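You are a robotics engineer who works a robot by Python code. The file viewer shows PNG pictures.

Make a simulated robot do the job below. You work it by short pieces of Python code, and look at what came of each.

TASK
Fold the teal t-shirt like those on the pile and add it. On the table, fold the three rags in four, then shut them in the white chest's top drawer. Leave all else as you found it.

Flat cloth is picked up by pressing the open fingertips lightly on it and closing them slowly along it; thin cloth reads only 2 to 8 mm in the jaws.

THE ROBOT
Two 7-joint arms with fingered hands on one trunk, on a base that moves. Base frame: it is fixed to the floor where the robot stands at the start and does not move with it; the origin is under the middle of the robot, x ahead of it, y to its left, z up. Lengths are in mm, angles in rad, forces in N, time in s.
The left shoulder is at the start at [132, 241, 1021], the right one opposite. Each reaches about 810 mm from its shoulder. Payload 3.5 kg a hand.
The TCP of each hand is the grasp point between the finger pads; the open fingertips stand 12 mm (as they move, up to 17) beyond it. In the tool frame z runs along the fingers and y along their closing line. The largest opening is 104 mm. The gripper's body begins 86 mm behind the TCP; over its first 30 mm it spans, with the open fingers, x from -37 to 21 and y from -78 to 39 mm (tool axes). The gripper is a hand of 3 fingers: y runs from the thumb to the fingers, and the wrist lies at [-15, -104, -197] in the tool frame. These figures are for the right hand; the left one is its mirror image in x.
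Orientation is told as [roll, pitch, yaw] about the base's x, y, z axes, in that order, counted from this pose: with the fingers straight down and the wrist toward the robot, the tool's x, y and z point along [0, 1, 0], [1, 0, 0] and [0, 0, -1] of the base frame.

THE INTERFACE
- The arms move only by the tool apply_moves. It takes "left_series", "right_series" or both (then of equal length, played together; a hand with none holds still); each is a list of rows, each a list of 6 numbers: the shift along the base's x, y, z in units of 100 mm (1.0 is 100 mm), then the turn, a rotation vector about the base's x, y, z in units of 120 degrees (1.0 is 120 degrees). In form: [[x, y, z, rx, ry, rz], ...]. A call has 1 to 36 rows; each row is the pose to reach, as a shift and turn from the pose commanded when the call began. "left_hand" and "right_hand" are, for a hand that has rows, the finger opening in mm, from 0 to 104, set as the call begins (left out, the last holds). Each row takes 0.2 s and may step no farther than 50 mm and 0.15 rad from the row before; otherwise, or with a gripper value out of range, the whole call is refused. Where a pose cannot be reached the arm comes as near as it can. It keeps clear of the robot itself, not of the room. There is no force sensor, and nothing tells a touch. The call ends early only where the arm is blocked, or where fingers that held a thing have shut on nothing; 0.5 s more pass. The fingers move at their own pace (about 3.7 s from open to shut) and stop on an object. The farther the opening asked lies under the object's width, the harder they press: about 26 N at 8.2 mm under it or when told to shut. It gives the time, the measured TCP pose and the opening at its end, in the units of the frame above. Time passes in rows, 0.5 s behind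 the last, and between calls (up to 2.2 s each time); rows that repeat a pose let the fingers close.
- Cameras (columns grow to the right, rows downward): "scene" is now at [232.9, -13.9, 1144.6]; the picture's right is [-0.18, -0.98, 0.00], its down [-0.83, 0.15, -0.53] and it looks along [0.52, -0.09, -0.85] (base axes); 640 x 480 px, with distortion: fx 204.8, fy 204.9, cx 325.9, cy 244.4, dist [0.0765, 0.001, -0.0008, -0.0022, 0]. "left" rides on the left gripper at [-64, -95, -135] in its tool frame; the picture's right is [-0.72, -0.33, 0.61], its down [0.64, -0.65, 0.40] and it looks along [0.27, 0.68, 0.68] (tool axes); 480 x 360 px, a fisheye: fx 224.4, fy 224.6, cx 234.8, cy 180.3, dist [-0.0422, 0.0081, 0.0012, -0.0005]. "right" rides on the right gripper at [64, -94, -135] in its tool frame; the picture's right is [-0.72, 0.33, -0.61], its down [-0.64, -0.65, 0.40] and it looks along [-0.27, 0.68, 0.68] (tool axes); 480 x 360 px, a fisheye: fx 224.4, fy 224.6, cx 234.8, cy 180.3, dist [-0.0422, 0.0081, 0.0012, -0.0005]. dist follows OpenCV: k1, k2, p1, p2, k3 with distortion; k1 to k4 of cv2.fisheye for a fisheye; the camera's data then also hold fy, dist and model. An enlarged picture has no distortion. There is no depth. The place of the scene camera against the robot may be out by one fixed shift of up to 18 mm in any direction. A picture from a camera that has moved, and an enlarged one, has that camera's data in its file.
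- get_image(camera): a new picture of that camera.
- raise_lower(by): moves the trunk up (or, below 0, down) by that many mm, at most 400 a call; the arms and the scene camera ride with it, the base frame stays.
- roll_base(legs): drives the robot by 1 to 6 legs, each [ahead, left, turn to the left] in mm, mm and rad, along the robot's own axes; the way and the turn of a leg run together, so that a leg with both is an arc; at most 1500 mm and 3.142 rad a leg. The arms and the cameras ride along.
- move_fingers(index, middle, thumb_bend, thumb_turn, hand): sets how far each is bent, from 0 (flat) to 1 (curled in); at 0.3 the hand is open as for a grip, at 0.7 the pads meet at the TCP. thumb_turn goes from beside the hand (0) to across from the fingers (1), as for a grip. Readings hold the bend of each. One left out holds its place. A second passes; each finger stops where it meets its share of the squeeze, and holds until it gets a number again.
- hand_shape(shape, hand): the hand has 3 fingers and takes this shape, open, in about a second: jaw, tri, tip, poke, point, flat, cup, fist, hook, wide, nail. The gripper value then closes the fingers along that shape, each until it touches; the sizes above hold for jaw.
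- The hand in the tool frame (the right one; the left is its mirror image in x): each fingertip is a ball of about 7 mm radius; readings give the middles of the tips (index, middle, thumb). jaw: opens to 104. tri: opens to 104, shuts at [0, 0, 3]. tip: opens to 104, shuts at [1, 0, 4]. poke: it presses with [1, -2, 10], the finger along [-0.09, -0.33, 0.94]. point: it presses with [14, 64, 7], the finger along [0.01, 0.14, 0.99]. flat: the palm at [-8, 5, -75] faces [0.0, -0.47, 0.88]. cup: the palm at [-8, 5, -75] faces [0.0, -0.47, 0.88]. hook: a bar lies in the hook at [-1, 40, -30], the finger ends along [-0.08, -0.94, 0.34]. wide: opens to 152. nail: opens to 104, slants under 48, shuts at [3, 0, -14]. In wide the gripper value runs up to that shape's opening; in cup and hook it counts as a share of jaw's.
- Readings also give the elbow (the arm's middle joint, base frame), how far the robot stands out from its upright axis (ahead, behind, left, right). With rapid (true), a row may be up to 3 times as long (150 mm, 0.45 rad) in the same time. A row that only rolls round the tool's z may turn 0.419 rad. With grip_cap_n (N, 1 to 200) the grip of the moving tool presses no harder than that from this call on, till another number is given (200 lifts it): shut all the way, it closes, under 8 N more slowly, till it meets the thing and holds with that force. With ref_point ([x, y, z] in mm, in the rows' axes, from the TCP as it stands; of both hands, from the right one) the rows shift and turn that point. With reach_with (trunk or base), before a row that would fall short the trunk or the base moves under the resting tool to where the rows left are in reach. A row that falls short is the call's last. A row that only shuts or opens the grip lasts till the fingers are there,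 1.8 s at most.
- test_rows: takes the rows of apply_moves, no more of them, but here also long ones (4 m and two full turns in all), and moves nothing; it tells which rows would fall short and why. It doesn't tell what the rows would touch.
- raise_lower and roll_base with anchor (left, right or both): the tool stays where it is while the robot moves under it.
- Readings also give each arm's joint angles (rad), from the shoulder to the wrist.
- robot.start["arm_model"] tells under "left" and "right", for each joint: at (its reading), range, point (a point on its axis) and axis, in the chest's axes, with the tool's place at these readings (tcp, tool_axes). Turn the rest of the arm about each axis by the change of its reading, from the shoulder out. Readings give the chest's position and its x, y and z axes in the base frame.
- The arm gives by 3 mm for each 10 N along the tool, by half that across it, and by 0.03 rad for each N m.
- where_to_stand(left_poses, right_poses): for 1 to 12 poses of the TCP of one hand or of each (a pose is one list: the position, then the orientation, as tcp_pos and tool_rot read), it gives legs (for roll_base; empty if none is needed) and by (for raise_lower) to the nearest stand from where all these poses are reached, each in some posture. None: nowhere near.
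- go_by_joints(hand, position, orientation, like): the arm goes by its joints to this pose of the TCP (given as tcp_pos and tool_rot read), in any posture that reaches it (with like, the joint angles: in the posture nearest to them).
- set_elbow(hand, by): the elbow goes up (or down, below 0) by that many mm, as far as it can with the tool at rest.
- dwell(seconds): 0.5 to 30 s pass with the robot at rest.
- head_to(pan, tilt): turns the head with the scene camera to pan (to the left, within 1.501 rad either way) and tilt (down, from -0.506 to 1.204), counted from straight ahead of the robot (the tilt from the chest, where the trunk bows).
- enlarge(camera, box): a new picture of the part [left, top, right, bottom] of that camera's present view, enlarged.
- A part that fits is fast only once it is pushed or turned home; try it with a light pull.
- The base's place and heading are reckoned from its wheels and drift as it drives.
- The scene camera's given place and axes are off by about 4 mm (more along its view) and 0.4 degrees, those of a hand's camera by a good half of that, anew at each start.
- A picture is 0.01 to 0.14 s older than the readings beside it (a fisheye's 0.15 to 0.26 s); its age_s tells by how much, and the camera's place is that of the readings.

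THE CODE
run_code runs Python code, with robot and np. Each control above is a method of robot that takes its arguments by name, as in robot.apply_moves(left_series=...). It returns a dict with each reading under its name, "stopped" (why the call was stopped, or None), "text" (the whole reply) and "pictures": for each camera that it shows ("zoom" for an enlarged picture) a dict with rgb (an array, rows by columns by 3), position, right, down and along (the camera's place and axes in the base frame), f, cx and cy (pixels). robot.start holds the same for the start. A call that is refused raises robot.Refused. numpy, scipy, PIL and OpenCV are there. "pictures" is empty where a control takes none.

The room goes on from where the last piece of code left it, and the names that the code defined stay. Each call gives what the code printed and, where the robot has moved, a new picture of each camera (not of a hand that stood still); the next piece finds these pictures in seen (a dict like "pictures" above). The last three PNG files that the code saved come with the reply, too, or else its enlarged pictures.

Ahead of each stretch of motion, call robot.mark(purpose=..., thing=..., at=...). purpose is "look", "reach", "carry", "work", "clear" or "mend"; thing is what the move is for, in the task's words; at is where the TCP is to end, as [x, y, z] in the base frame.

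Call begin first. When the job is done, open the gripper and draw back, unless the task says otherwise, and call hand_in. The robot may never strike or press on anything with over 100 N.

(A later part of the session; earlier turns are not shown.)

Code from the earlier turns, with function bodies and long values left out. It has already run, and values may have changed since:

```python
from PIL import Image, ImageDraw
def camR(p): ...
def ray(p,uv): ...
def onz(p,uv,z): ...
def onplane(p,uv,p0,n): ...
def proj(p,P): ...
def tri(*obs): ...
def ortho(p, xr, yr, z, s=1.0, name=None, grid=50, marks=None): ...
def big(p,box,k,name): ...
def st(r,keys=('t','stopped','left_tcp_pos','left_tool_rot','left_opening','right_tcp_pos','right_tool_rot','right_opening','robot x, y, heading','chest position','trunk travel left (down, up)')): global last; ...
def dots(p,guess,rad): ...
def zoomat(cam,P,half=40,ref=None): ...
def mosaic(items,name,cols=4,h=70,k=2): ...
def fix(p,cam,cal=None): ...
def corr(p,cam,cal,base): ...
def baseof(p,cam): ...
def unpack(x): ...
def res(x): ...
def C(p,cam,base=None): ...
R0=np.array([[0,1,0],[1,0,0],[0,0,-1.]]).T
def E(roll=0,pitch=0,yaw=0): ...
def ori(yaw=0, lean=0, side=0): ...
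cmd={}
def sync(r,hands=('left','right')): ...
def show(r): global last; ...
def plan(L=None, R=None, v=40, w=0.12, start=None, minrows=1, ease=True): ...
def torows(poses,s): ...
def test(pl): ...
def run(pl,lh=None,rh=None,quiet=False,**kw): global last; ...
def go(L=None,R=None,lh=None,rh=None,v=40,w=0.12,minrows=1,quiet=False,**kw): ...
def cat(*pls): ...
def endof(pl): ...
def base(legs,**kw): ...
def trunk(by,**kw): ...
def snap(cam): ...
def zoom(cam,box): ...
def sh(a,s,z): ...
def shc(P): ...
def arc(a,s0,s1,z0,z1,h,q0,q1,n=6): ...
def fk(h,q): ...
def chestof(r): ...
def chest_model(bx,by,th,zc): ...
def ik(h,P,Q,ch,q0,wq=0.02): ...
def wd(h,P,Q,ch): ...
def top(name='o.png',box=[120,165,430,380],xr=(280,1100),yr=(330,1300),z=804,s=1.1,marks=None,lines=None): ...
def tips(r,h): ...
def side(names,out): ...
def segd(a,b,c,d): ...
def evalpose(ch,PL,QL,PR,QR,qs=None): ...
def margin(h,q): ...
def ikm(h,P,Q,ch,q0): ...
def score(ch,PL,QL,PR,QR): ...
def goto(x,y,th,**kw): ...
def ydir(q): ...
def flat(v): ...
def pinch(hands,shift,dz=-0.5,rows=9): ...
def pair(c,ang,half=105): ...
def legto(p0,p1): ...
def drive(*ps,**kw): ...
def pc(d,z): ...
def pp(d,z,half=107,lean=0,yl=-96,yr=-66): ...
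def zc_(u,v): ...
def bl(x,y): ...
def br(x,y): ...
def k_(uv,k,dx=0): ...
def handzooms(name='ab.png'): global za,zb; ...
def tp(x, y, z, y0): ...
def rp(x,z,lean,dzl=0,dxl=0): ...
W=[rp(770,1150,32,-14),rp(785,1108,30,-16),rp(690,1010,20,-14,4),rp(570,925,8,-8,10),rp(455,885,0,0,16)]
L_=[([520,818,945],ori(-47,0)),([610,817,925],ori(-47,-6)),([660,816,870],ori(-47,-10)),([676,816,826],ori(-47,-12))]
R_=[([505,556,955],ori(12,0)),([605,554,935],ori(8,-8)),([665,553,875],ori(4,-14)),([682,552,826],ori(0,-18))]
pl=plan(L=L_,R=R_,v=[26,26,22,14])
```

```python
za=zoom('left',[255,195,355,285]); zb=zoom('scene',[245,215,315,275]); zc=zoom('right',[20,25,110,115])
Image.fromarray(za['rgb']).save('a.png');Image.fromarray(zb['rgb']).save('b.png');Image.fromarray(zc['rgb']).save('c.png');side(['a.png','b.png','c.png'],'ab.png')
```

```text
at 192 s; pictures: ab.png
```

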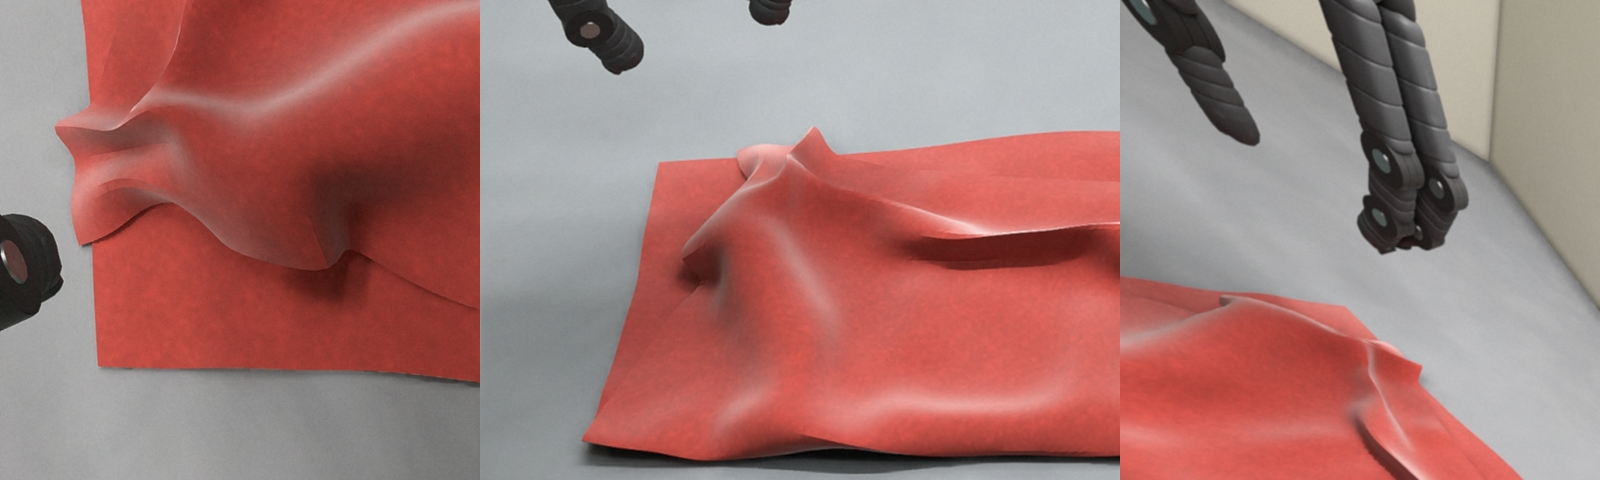

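```python
def tcp_for(tip,q,local): return np.array(tip,float)-q.as_matrix()@R0@np.array(local,float)
q=ori(-70,16); th=last['left_fingertips'][2]; print(th)
pl=plan(L=[(tcp_for([692,828,835],q,th),q),(tcp_for([694,830,808.5],q,th),q),(tcp_for([704,859,808.5],q,th),q),(tcp_for([705,861,850],q,th),q)],v=[22,12,8,18]); test(pl)
robot.mark(purpose="work", thing="red rag, smooth the corner", at=list(tcp_for([704,859,808.5],q,th)))
run(pl)
zt=top(box=[220,200,400,300],xr=(480,780),yr=(480,930),z=806,s=2.4);
```

```text
[0.3, -28.1, 3.0]
12 rows: every row is in reach
left fingertips at the last pose, as now bent (base frame): [[717.0, 808.0, 864.0], [733.0, 814.0, 864.0], [705.0, 860.0, 850.0]]
t 195.2 stopped None base [42.2, 677.4, -0.045] chest [100.8, 677.4, 1168.5] out [700.0, 240.0, 410.0, 440.0]
  left: [713.8, 835.4, 860.7] rot [  0.  -15.8 -70. ] open 39.0 err [ 0.1 -0.9  0.1] elbow [397.0, 1000.0, 1047.0] q [1.23, 0.38, -0.72, 0.66, 1.66, -1.18, -1.28]
  right: [669.8, 519.7, 894.9] rot [-0.3  0.1  9.9] open 39.4 err [-0.2 -0.3 -0.1] elbow [367.0, 294.0, 1090.0] q [1.43, 0.54, -1.35, 1.48, -2.27, 1.12, -2.36]
at 195 s; pictures: scene, left, o.png
```

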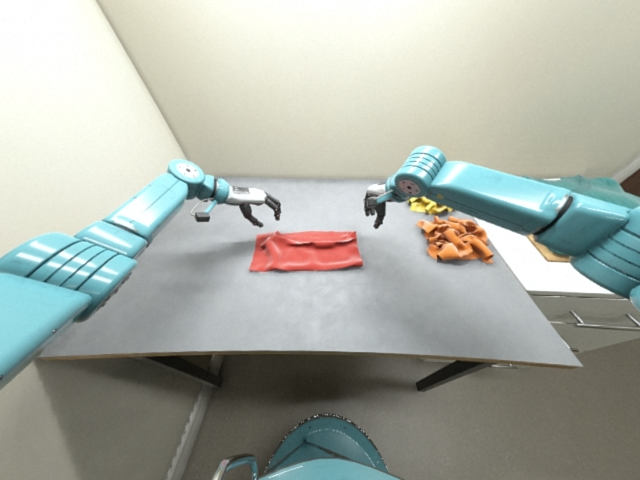

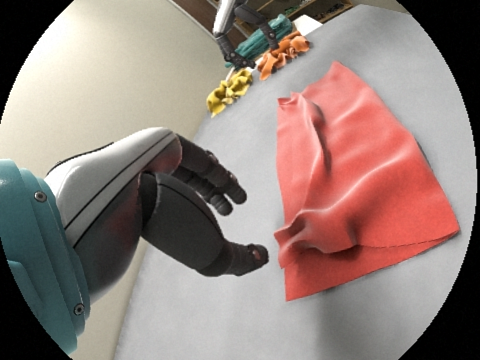

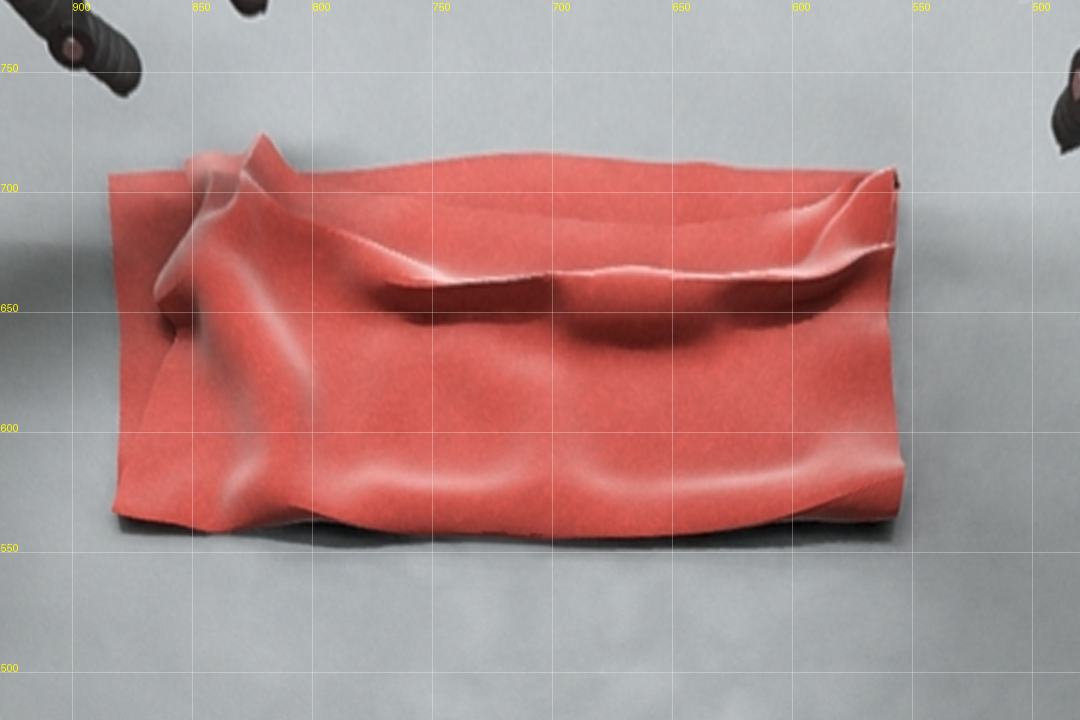

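```python
qR=ori(25,1.5); PR=np.array([632,690,812.5]); q=ori(-75,14); th=last['left_fingertips'][2]
T=lambda p: (tcp_for(p,q,th),q)
pl=plan(L=[T([700,847,850]),T([698,845,838]),T([698,845,807.5])],R=[([650,620,880],ori(18,0)),(PR+[0,0,28],qR),(PR,qR)],v=[34,26,12]); 
pl2=plan(L=[T([700,881,807.5])],R=[(PR,qR)],v=7,start=endof(pl),minrows=5)
test(cat(pl,pl2))
robot.mark(purpose="mend", thing="red rag, smooth the corner", at=list(T([700,881,807.5])[0]))
run(cat(pl,pl2))
zt=top(box=[220,200,400,300],xr=(480,780),yr=(480,930),z=806,s=2.4);
```

```text
15 rows: left hand would fall short: row 14, 15 (row 14: the arm is stretched; short by 7.0 mm and 0.0 rad; the last pose is in reach with the trunk moved by -100.0 mm; with reach_with the robot looks for a place from which the rows are in reach)
left fingertips at the last pose, as now bent (base frame): [[707.0, 826.0, 820.0], [723.0, 830.0, 820.0], [699.0, 880.0, 807.0]]
right fingertips at the last pose, as now bent (base frame): [[654.0, 706.0, 809.0], [661.0, 691.0, 809.0], [607.0, 678.0, 809.0]]
t 198.4 stopped None base [42.2, 677.4, -0.045] chest [100.0, 677.0, 1169.1] out [690.0, 240.0, 390.0, 330.0]
  left: [703.9, 839.0, 820.2] rot [  0.1 -14.3 -75.1] open 40.0 err [ -1.3 -15.3   3.4] elbow [416.0, 955.0, 1071.0] q [1.34, 0.23, -0.73, 0.21, 1.7, -1.26, -1.63]
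  right: [631.6, 690.3, 813.9] rot [ 0.  -1.5 25.1] open 40.6 err [-0.4  0.3  1.4] elbow [386.0, 399.0, 1047.0] q [1.32, 0.18, -1.49, 1.3, -2.44, 0.96, -2.32]
at 198 s; pictures: scene, right, left, o.png
```

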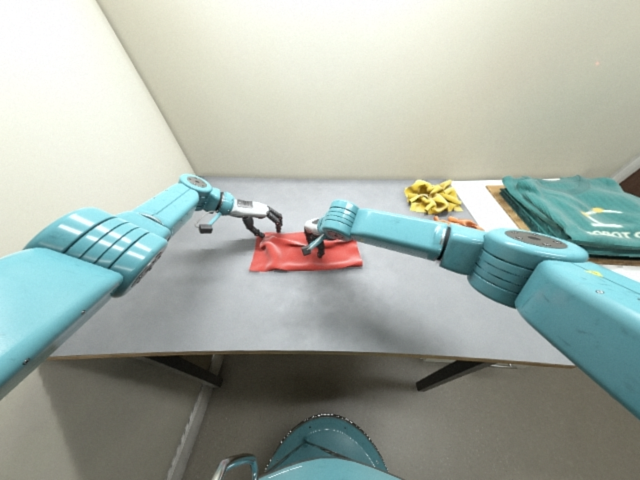

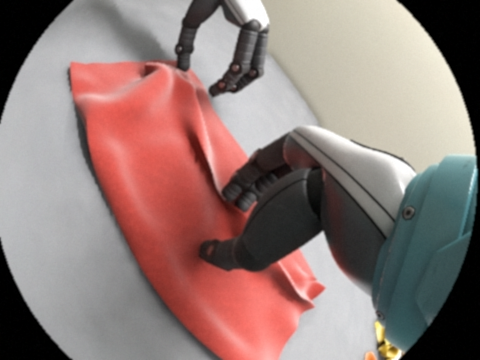

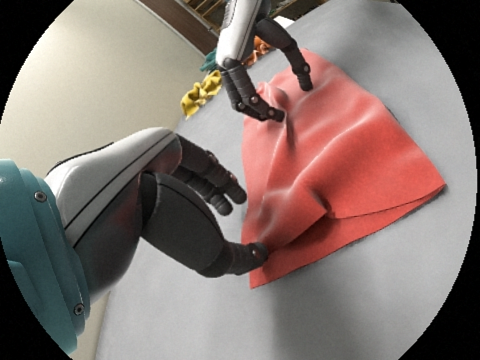

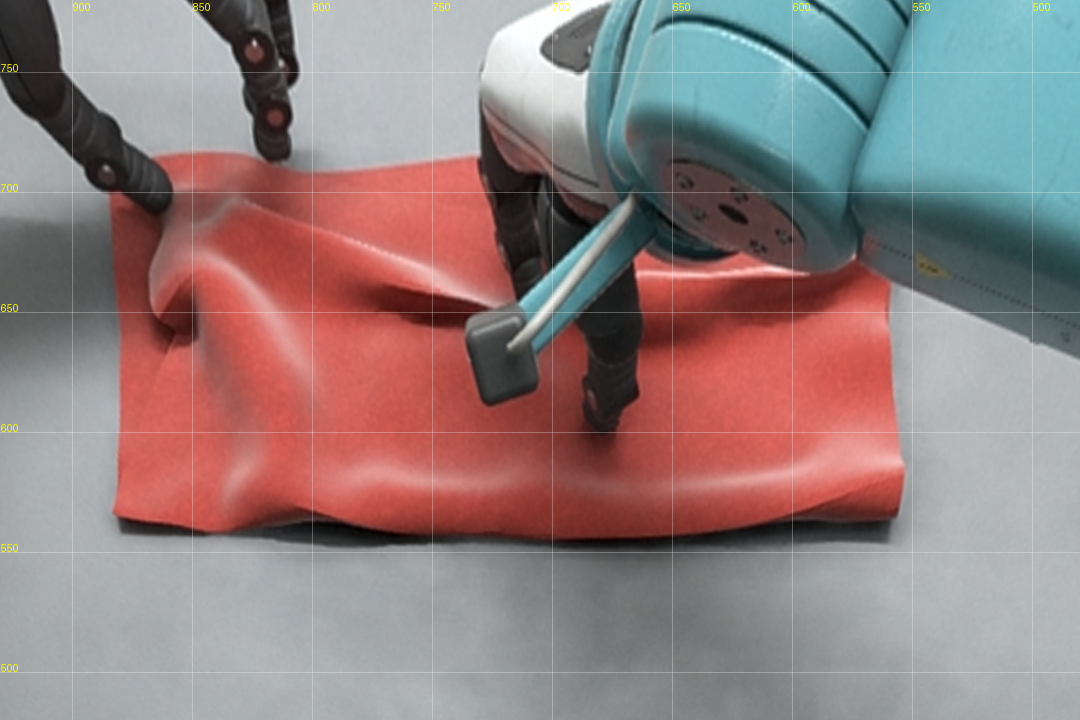

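```python
def ok(pl):
    N=len(next(iter(pl.values()))); idx=np.unique(np.linspace(0,N-1,min(N,36)).round().astype(int))
    t=robot.test_rows(**{h+'_series':torows([pl[h][i] for i in idx],cmd[h]) for h in pl})['text']
    if 'every row is in reach' in t: return True
    raise RuntimeError('not run: '+t.split('fingertips at the last')[0])
def do(L=None,R=None,lh=None,rh=None,v=40,w=0.12,minrows=1,quiet=False,**kw):
    pl=plan(L,R,v,w,minrows=minrows); ok(pl); return run(pl,lh,rh,quiet,**kw)
sync(last,['left'])
robot.mark(purpose="reach", thing="red rag, short side", at=[632,591,812])
r=do(L=[([700,835,870],ori(-75,10)),([660,740,955],ori(-85,2))],R=[([630,680,870],None),([590,430,1010],ori(10,5))],v=[24,40])
trunk(-80)
zt=top(box=[200,210,420,340],xr=(480,780),yr=(480,930),z=806,s=2.4);
```

```text
t 201.3 stopped None base [42.2, 677.4, -0.045] chest [100.5, 677.6, 1169.6] out [670.0, 240.0, 390.0, 550.0]
  left: [659.3, 741.7, 952.3] rot [  0.1  -1.9 -85. ] open 40.3 err [-0.7  1.7 -2.7] elbow [418.0, 976.0, 1093.0] q [1.42, 0.31, -0.94, 0.99, 1.56, -1.4, -0.91]
  right: [589.7, 429.8, 1010.7] rot [ 0.  -5.  10.2] open 40.6 err [-0.3 -0.2  0.7] elbow [287.0, 192.0, 1139.0] q [1.53, 0.98, -1.21, 1.98, -2.1, 1.25, -2.36]
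t 202.8 stopped None base [42.1, 677.4, -0.045] chest [129.1, 676.1, 1089.3] out [670.0, 240.0, 380.0, 550.0]
  left: [658.6, 741.6, 873.2] rot [  0.1  -1.7 -85. ] open 40.3 err [0. 0. 0.] elbow [432.0, 969.0, 964.0] q [1.31, 0.27, -0.62, 1.22, 1.28, -1.58, -0.82]
  right: [589.1, 429.9, 931.3] rot [ 0.  -5.3 10. ] open 40.6 err [0. 0. 0.] elbow [304.0, 187.0, 1032.0] q [1.44, 1.0, -1.0, 2.11, -2.14, 1.37, -2.35]
at 203 s; pictures: scene, right, left, o.png
```

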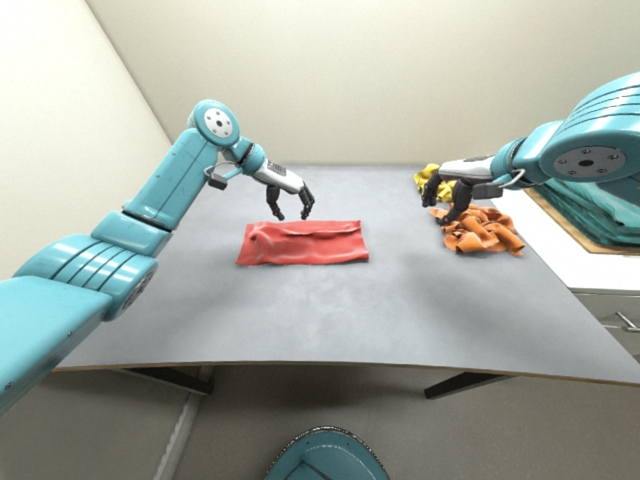

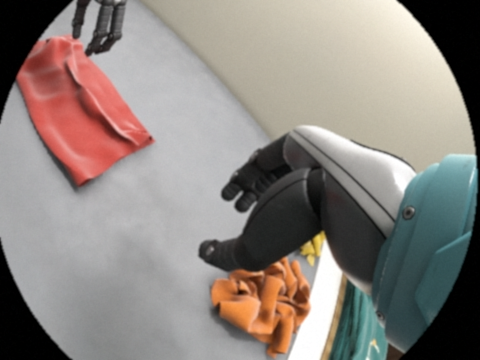

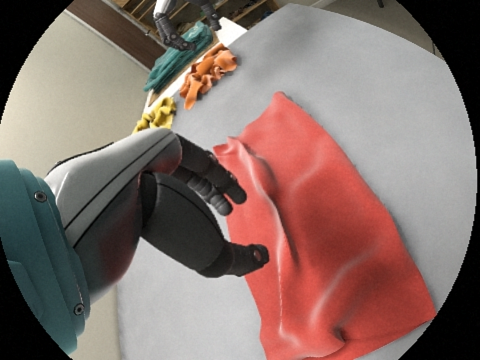

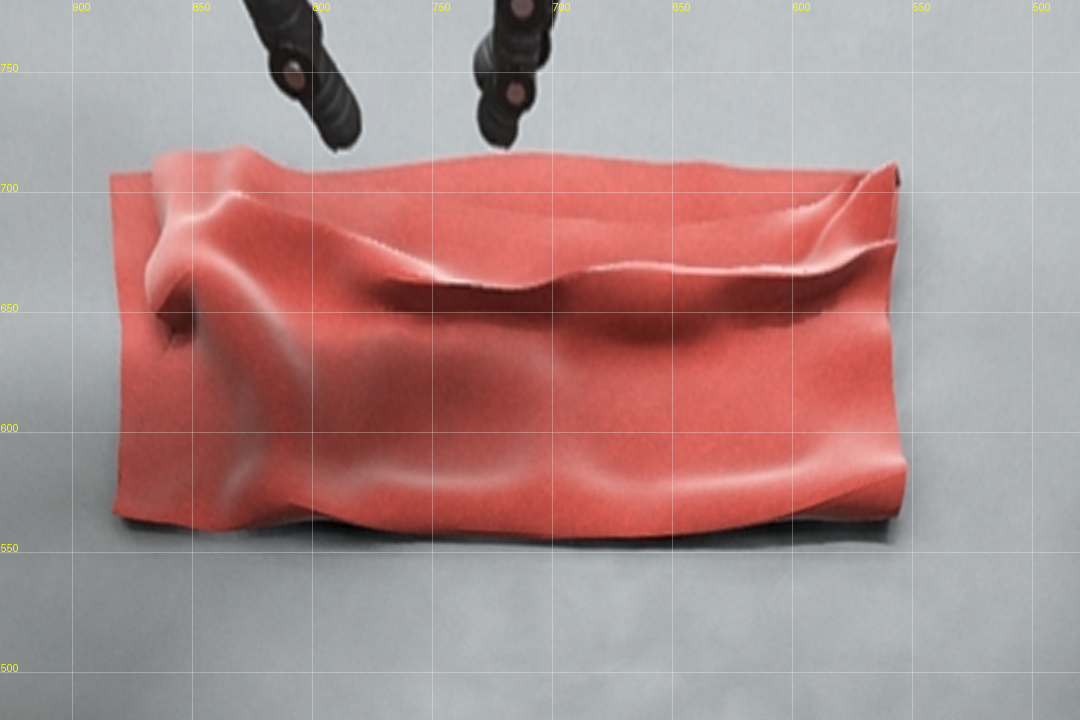

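```python
q=ori(-90,1.2); PL=np.array([630,590,810.5])
do(L=[(PL+[2,10,42],q),(PL,q)],v=[36,12],lh=40)
pinch(['left'],-16,dz=-0.5,rows=8)
robot.mark(purpose="work", thing="red rag, fold in four", at=[632,842,828])
do(L=[([630,622,865],ori(-90,6)),([631,680,912],ori(-90,16))],v=18)
Image.fromarray(zoom('scene',[220,170,400,305])['rgb']).save('zc.png')
```

```text
t 204.8 stopped None base [42.2, 677.5, -0.045] chest [128.9, 676.4, 1089.7] out [650.0, 240.0, 300.0, 550.0]
  left: [630.9, 590.1, 813.2] rot [ -0.1  -1.3 -89.8] open 41.0 err [0.9 0.1 2.7] elbow [433.0, 873.0, 961.0] q [1.33, -0.03, -0.84, 0.98, 1.21, -1.35, -0.81]
  right: [589.3, 430.2, 930.4] rot [ 0.  -5.2 10.1] open 40.6 err [ 0.2  0.3 -0.9] elbow [304.0, 187.0, 1032.0] q [1.44, 1.0, -1.0, 2.1, -2.14, 1.36, -2.35]
t 206.9 stopped None base [42.2, 677.4, -0.045] chest [129.2, 675.9, 1089.2] out [650.0, 240.0, 310.0, 550.0]
  left: [630.1, 603.1, 813.6] rot [  0.   -1.7 -90. ] open 2.9 err [ 0.1 -2.9  3.6] elbow [433.0, 889.0, 958.0] q [1.32, 0.02, -0.86, 1.04, 1.25, -1.35, -0.8]
  right: [589.3, 429.7, 930.2] rot [ 0.  -5.2 10. ] open 40.6 err [ 0.2 -0.2 -1.1] elbow [305.0, 187.0, 1032.0] q [1.44, 1.0, -1.0, 2.1, -2.14, 1.36, -2.35]
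left [[-6.8, 0.5, 3.5], [11.1, 1.4, 4.5], [0.7, -18.4, 2.9]]
t 209.1 stopped None base [42.2, 677.4, -0.045] chest [129.8, 676.1, 1089.1] out [650.0, 240.0, 370.0, 550.0]
  left: [631.4, 680.6, 911.0] rot [ -0.1 -16.  -90.1] open 0.0 err [ 0.4  0.6 -1. ] elbow [429.0, 965.0, 954.0] q [1.28, 0.26, -0.61, 1.31, 1.48, -1.47, -0.8]
  right: [589.8, 429.9, 929.9] rot [ 0.  -5.2 10. ] open 40.6 err [ 0.7  0.  -1.4] elbow [305.0, 187.0, 1032.0] q [1.44, 1.0, -1.0, 2.1, -2.14, 1.36, -2.35]
at 209 s; pictures: scene, left, zc.png
```

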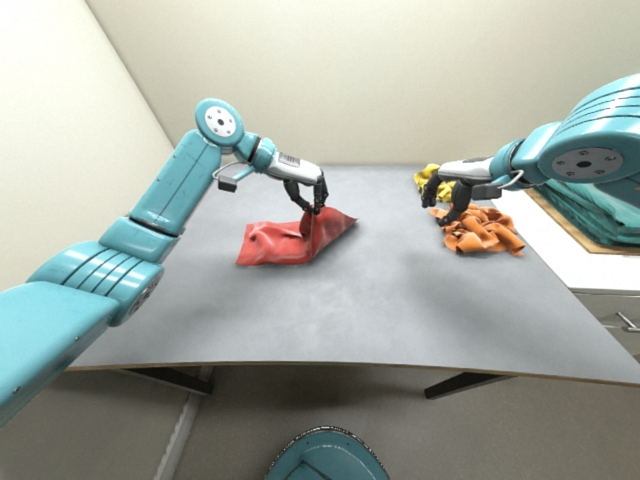

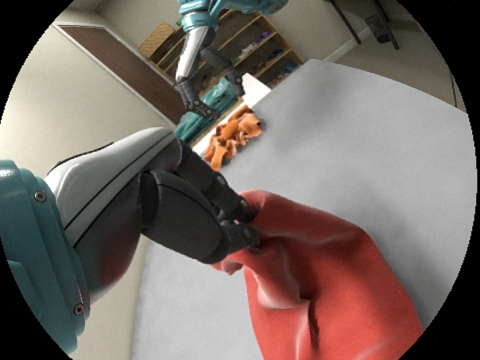

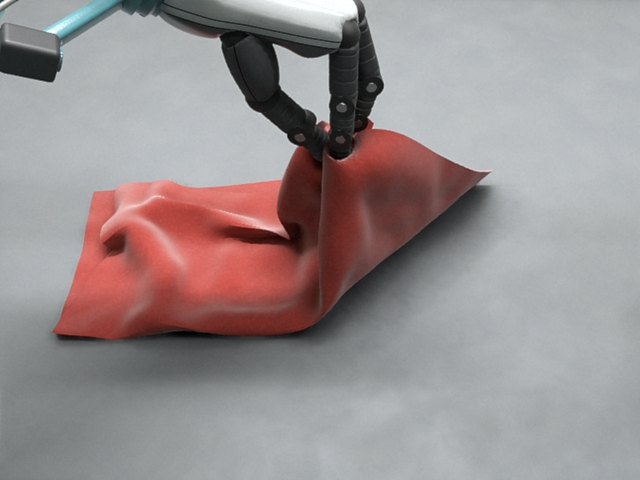

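```python
robot.mark(purpose="mend", thing="red rag, take both layers", at=[630,592,812])
do(L=[([630,625,865],ori(-90,6)),([630,606,826],ori(-90,0))],v=18,quiet=True)
do(L=[([634,590,826],ori(-90,-1))],lh=42,minrows=7)
za=zoom('left',[175,120,345,290]); zb=zoom('scene',[300,190,400,280])
Image.fromarray(za['rgb']).save('a.png');Image.fromarray(zb['rgb']).save('b.png');side(['a.png','b.png'],'ab.png')
ortho(zb,(530,740),(520,720),804,3.5,'o.png',grid=25,marks=tips(last,'left'));
```

```text
t 212.9 stopped None base [42.2, 677.4, -0.045] chest [129.9, 676.1, 1088.3] out [660.0, 240.0, 300.0, 550.0]
  left: [634.9, 590.2, 825.2] rot [ -0.4   1.1 -89.8] open 42.2 err [ 0.9  0.2 -0.8] elbow [442.0, 872.0, 983.0] q [1.42, -0.03, -0.94, 0.94, 1.3, -1.34, -0.78]
  right: [589.8, 430.1, 929.7] rot [ 0.  -5.2 10.1] open 40.6 err [ 0.7  0.2 -1.6] elbow [305.0, 187.0, 1031.0] q [1.44, 1.0, -1.0, 2.11, -2.14, 1.37, -2.35]
Traceback (most recent call last):
  File "code91", line 7, in <module>
    ortho(zb,(530,740),(520,720),804,3.5,'o.png',grid=25,marks=tips(last,'left'));
    ~~~~~^^^^^^^^^^^^^^^^^^^^^^^^^^^^^^^^^^^^^^^^^^^^^^^^^^^^^^^^^^^^^^^^^^^^^^^^
  File "code3", line 63, in ortho
    for m in (marks or []):
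              ^^^^^^^^^^^
ValueError: The truth value of an array with more than one element is ambiguous. Use a.any() or a.all()
at 213 s; pictures: scene, left, ab.png
```

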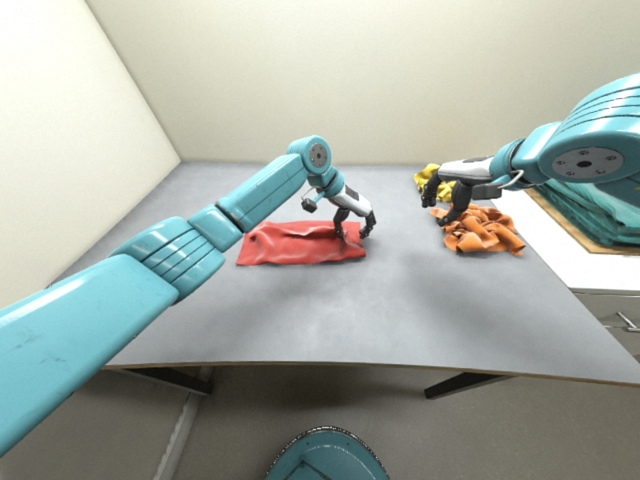

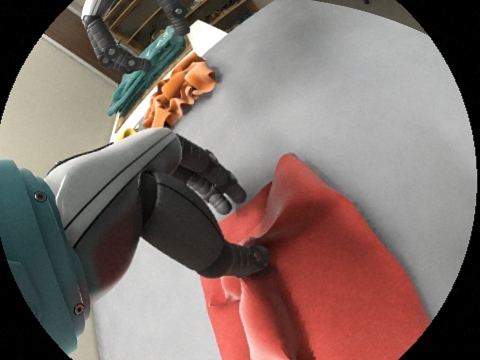

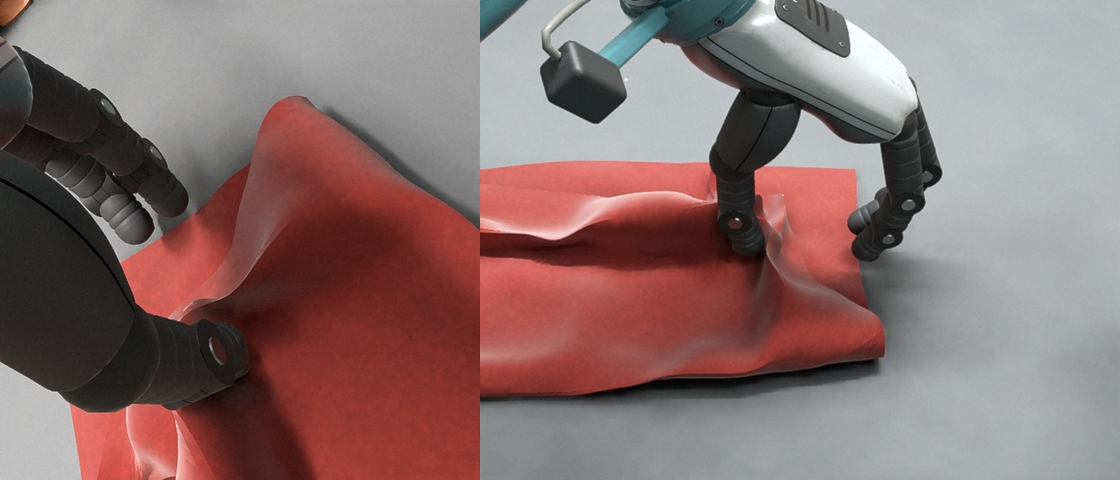

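```python
ortho(zb,(530,740),(520,720),803,3.2,'a.png',grid=25,marks=list(tips(last,'left')));ortho(za,(530,740),(520,720),803,3.2,'b.png',grid=25,marks=list(tips(last,'left')));side(['a.png','b.png'],'o.png');print(tips(last,'left'))
```

```text
[[629.9 562.4 819.8]
 [646.4 561.1 820.2]
 [634.4 618.8 822.8]]
at 213 s; pictures: o.png
```

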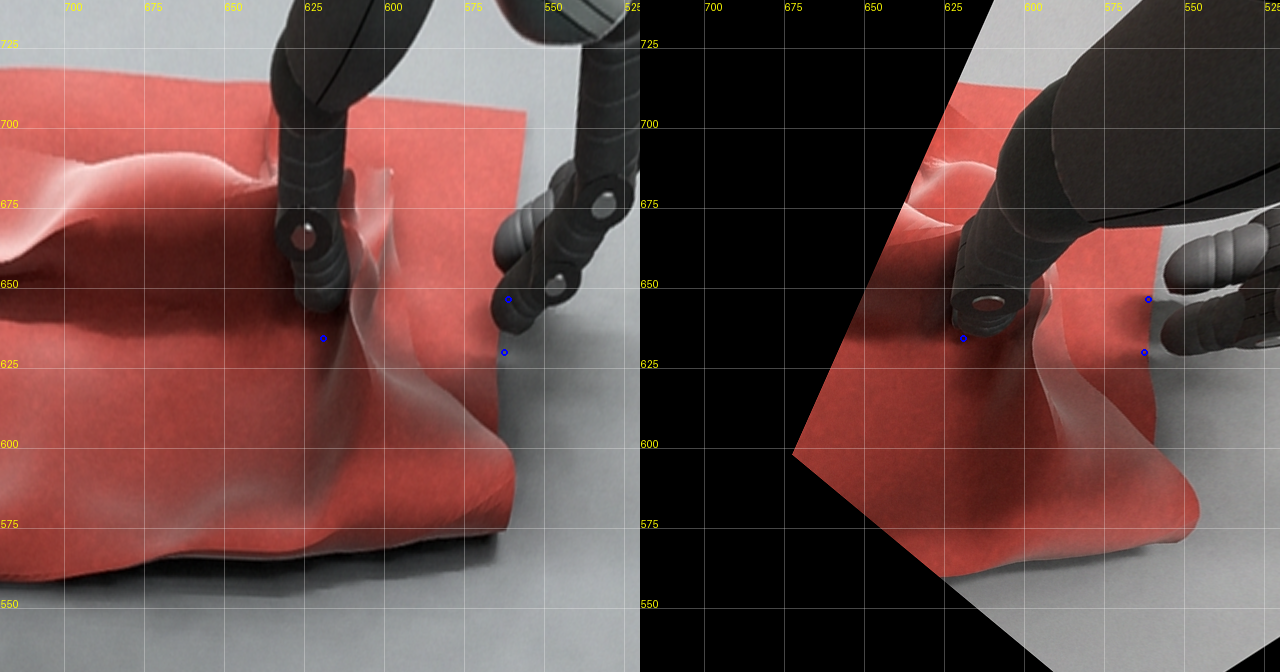

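```python
q=ori(-90,-1.2)
do(L=[([638,598,823],q),([638,598,809.5],q)],v=9)
pinch(['left'],-16,dz=0,rows=8)
robot.mark(purpose="work", thing="red rag, fold in four", at=[638,842,828])
do(L=[([638,628,865],ori(-90,6)),([638,685,908],ori(-90,16))],v=18)
Image.fromarray(zoom('scene',[220,170,400,305])['rgb']).save('zc.png')
```

```text
t 214.0 stopped None base [42.2, 677.4, -0.045] chest [129.5, 676.3, 1088.6] out [660.0, 240.0, 300.0, 550.0]
  left: [638.5, 597.8, 812.7] rot [ -0.3   0.7 -89.9] open 41.9 err [ 0.5 -0.2  3.2] elbow [440.0, 876.0, 977.0] q [1.4, -0.02, -0.93, 0.92, 1.3, -1.32, -0.82]
  right: [589.5, 430.1, 930.1] rot [ 0.  -5.2 10.1] open 40.6 err [ 0.4  0.2 -1.2] elbow [305.0, 187.0, 1031.0] q [1.44, 1.0, -1.0, 2.11, -2.14, 1.37, -2.35]
t 216.1 stopped None base [42.2, 677.4, -0.045] chest [129.4, 676.0, 1088.5] out [660.0, 240.0, 310.0, 550.0]
  left: [638.4, 611.1, 813.5] rot [  0.    0.8 -90. ] open 9.9 err [ 0.4 -2.9  4. ] elbow [440.0, 889.0, 972.0] q [1.38, 0.03, -0.93, 0.98, 1.3, -1.34, -0.81]
  right: [589.4, 429.9, 930.2] rot [ 0.  -5.2 10.1] open 40.6 err [ 0.3  0.  -1.1] elbow [305.0, 187.0, 1031.0] q [1.44, 1.0, -1.0, 2.11, -2.14, 1.37, -2.35]
left [[-6.7, 34.9, 3.9], [11.8, 8.1, 4.5], [-0.1, -5.8, 4.3]]
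t 218.2 stopped None base [42.2, 677.4, -0.045] chest [130.0, 676.1, 1088.4] out [660.0, 240.0, 380.0, 550.0]
  left: [638.3, 685.5, 906.8] rot [ -0.1 -15.9 -89.9] open 0.0 err [ 0.3  0.5 -1.2] elbow [431.0, 973.0, 961.0] q [1.31, 0.29, -0.67, 1.28, 1.53, -1.42, -0.83]
  right: [589.8, 429.9, 930.0] rot [ 0.  -5.2 10. ] open 40.6 err [ 0.7  0.  -1.3] elbow [305.0, 187.0, 1031.0] q [1.44, 1.0, -1.0, 2.11, -2.14, 1.37, -2.35]
at 218 s; pictures: scene, left, zc.png
```

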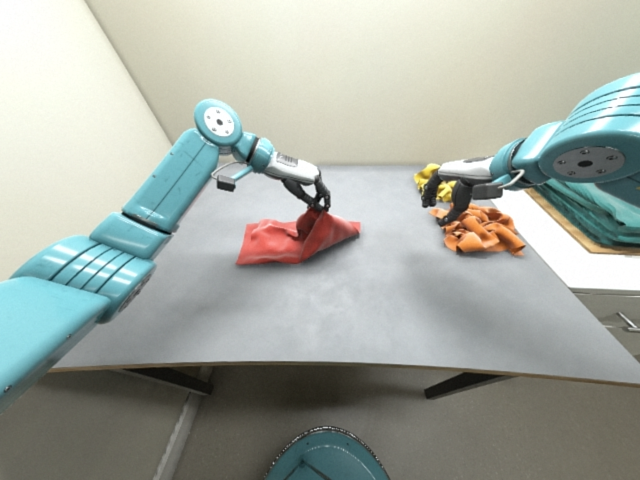

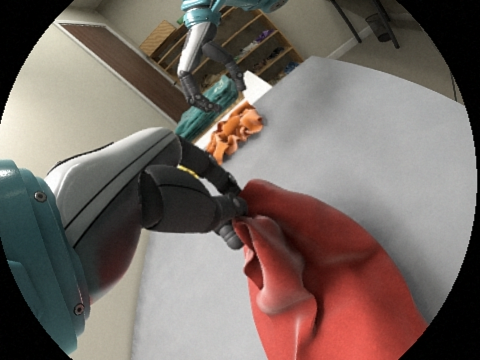

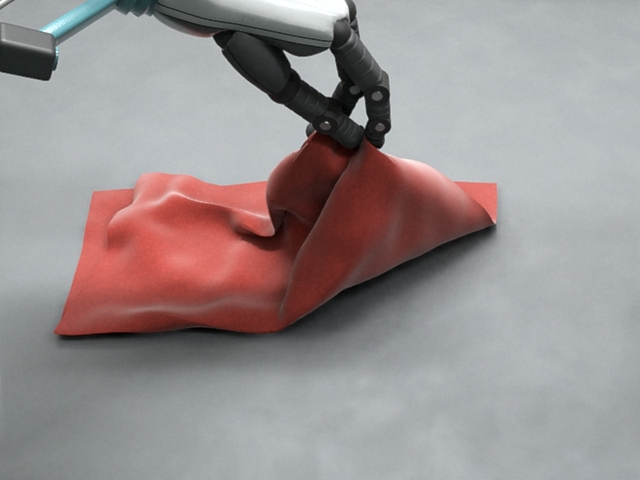

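```python
do(L=[([640,750,912],ori(-90,26)),([641,812,875],ori(-90,34)),([642,846,836],ori(-90,38))],v=18)
zb=zoom('scene',[220,170,400,305]); Image.fromarray(zb['rgb']).save('zc.png')
ortho(zb,(500,780),(520,930),810,2.4,'o.png');
```

```text
t 221.2 stopped None base [42.2, 677.4, -0.045] chest [129.7, 676.2, 1089.2] out [640.0, 240.0, 450.0, 550.0]
  left: [642.0, 846.2, 835.2] rot [ -0.2 -38.1 -89.9] open 0.0 err [ 0.   0.2 -0.8] elbow [378.0, 1041.0, 916.0] q [1.04, 0.5, -0.35, 0.97, 1.91, -1.58, -1.44]
  right: [589.8, 430.0, 930.0] rot [ 0.  -5.2 10.1] open 40.6 err [ 0.7  0.1 -1.3] elbow [305.0, 187.0, 1032.0] q [1.44, 1.0, -1.0, 2.1, -2.14, 1.36, -2.35]
at 221 s; pictures: scene, left, zc.png, o.png
```

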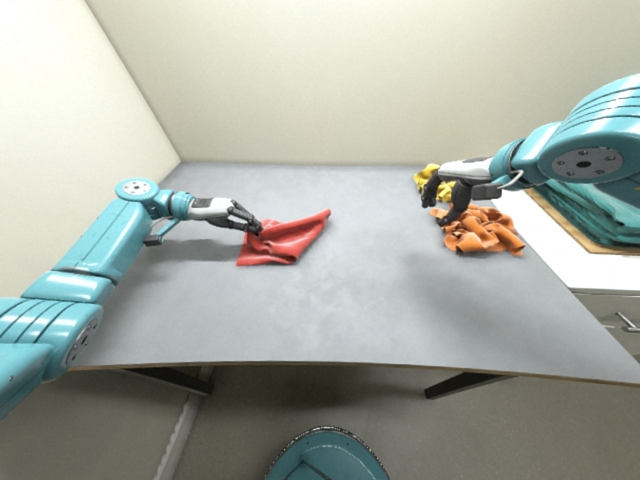

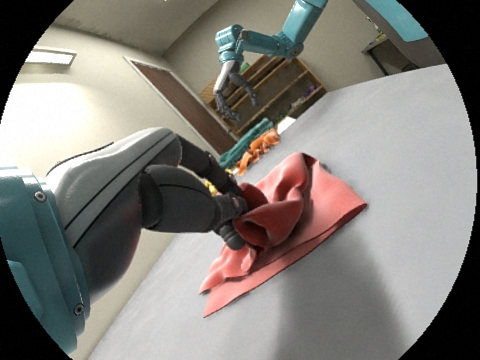

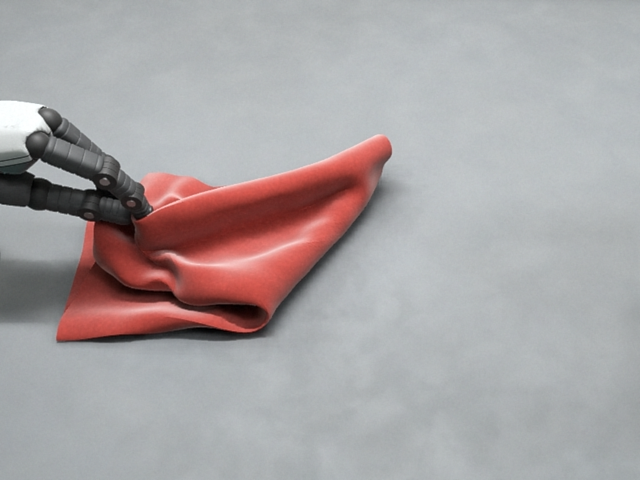

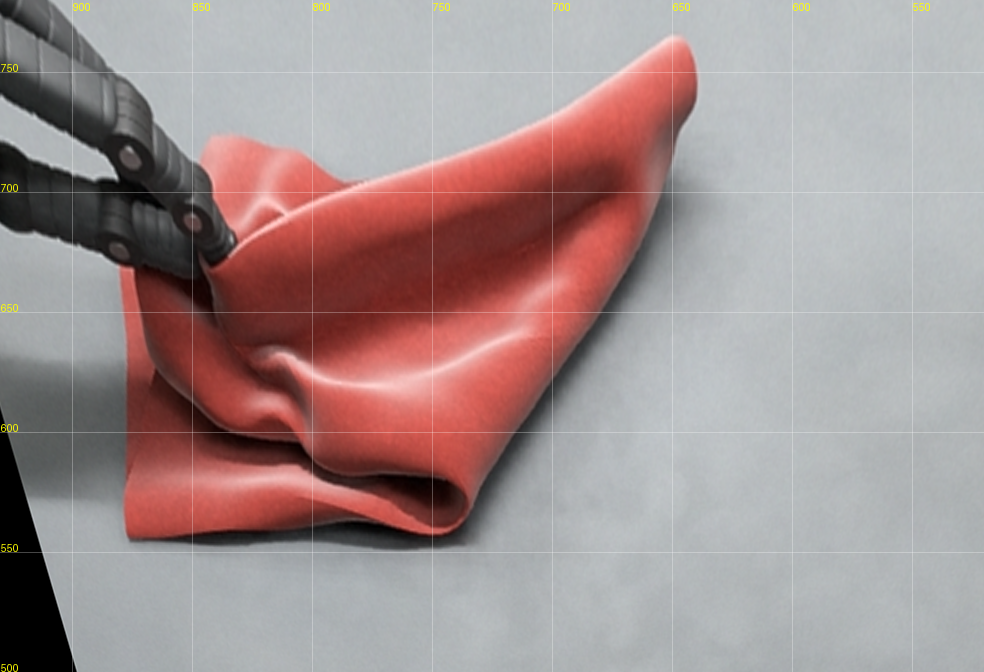

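```python
robot.mark(purpose="mend", thing="red rag, open the skewed fold", at=[628,585,830])
do(L=[([640,805,885],ori(-90,32)),([638,735,915],ori(-90,22)),([634,650,890],ori(-90,10)),([630,600,850],ori(-90,2)),([628,578,828],ori(-90,0))],v=22)
zb=zoom('scene',[220,170,400,305]); Image.fromarray(zb['rgb']).save('zc.png')
ortho(zb,(500,780),(480,930),808,2.4,'o.png');
```

```text
t 225.0 stopped None base [42.2, 677.4, -0.045] chest [129.7, 676.3, 1089.0] out [650.0, 240.0, 300.0, 550.0]
  left: [628.1, 578.6, 827.2] rot [ -0.1   0.1 -89.9] open 0.0 err [ 0.1  0.6 -0.8] elbow [442.0, 872.0, 983.0] q [1.42, -0.03, -0.98, 0.96, 1.32, -1.3, -0.75]
  right: [589.8, 430.2, 930.2] rot [ 0.  -5.2 10.1] open 40.6 err [ 0.7  0.3 -1.1] elbow [305.0, 187.0, 1032.0] q [1.44, 1.0, -1.0, 2.1, -2.14, 1.37, -2.35]
at 225 s; pictures: scene, left, zc.png, o.png
```

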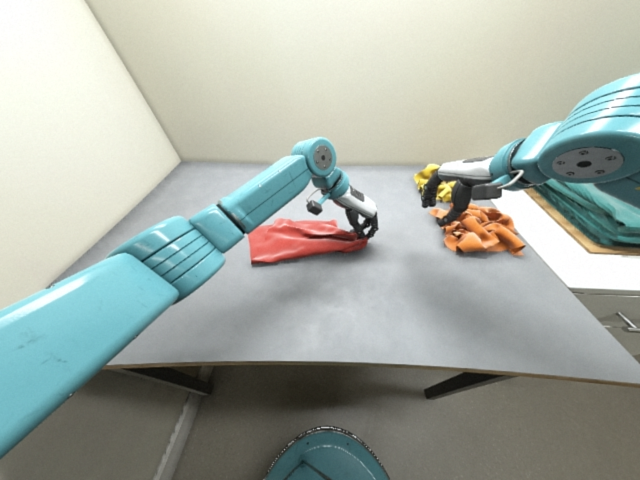

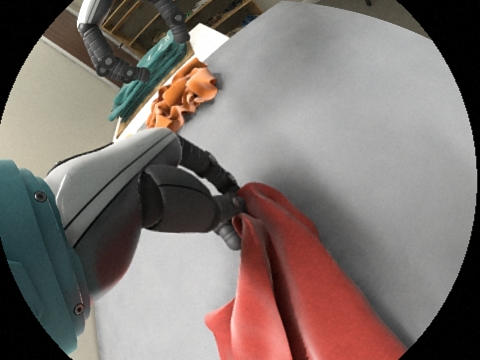

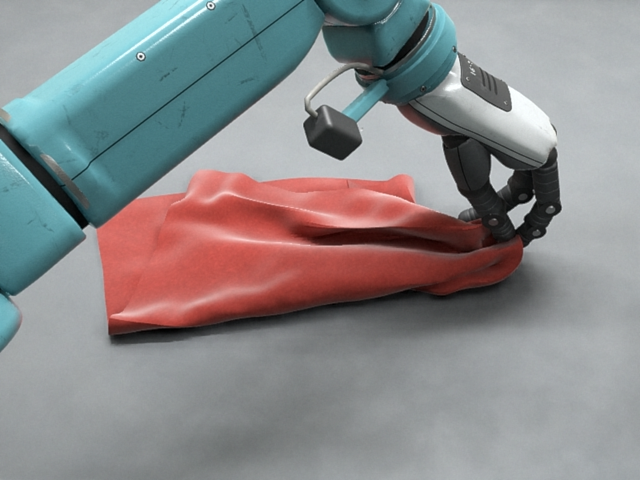

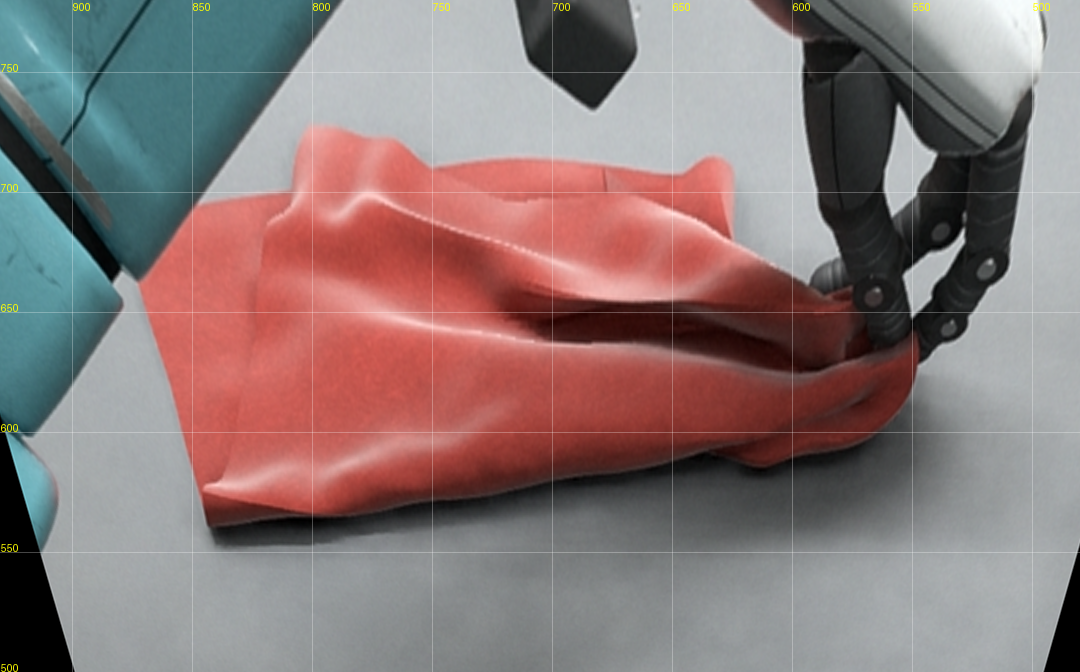

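```python
robot.mark(purpose="mend", thing="red rag, find two corners again", at=[640,860,930])
do(L=[([628,578,830],None)],lh=40,minrows=6,quiet=True)
do(L=[([628,582,880],None),([620,720,935],ori(-60,4)),([610,880,930],ori(-30,6))],v=[20,40,40])
zb=zoom('scene',[225,190,385,310]); Image.fromarray(zb['rgb']).resize((1280,960),Image.BICUBIC).save('zc.png')
ortho(zb,(500,780),(500,930),806,2.6,'o.png',grid=25);
zl_=zoom('left',[230,110,450,330]); zr_=zoom('right',[10,30,190,210])
Image.fromarray(zl_['rgb']).resize((720,720),Image.BICUBIC).save('a.png');Image.fromarray(zr_['rgb']).resize((720,720),Image.BICUBIC).save('b.png');side(['a.png','b.png'],'ab.png')
```

```text
t 230.2 stopped None base [42.2, 677.4, -0.045] chest [129.8, 676.1, 1089.0] out [620.0, 240.0, 540.0, 550.0]
  left: [609.9, 880.4, 929.0] rot [ -0.2  -6.1 -30. ] open 39.0 err [-0.1  0.4 -1. ] elbow [341.0, 1135.0, 980.0] q [1.15, 0.91, -0.61, 2.04, 1.09, -1.39, 0.36]
  right: [589.8, 429.9, 929.9] rot [ 0.  -5.2 10. ] open 40.6 err [ 0.7  0.  -1.4] elbow [305.0, 187.0, 1032.0] q [1.44, 1.0, -1.0, 2.1, -2.14, 1.36, -2.35]
at 230 s; pictures: scene, left, zc.png, o.png, ab.png
```

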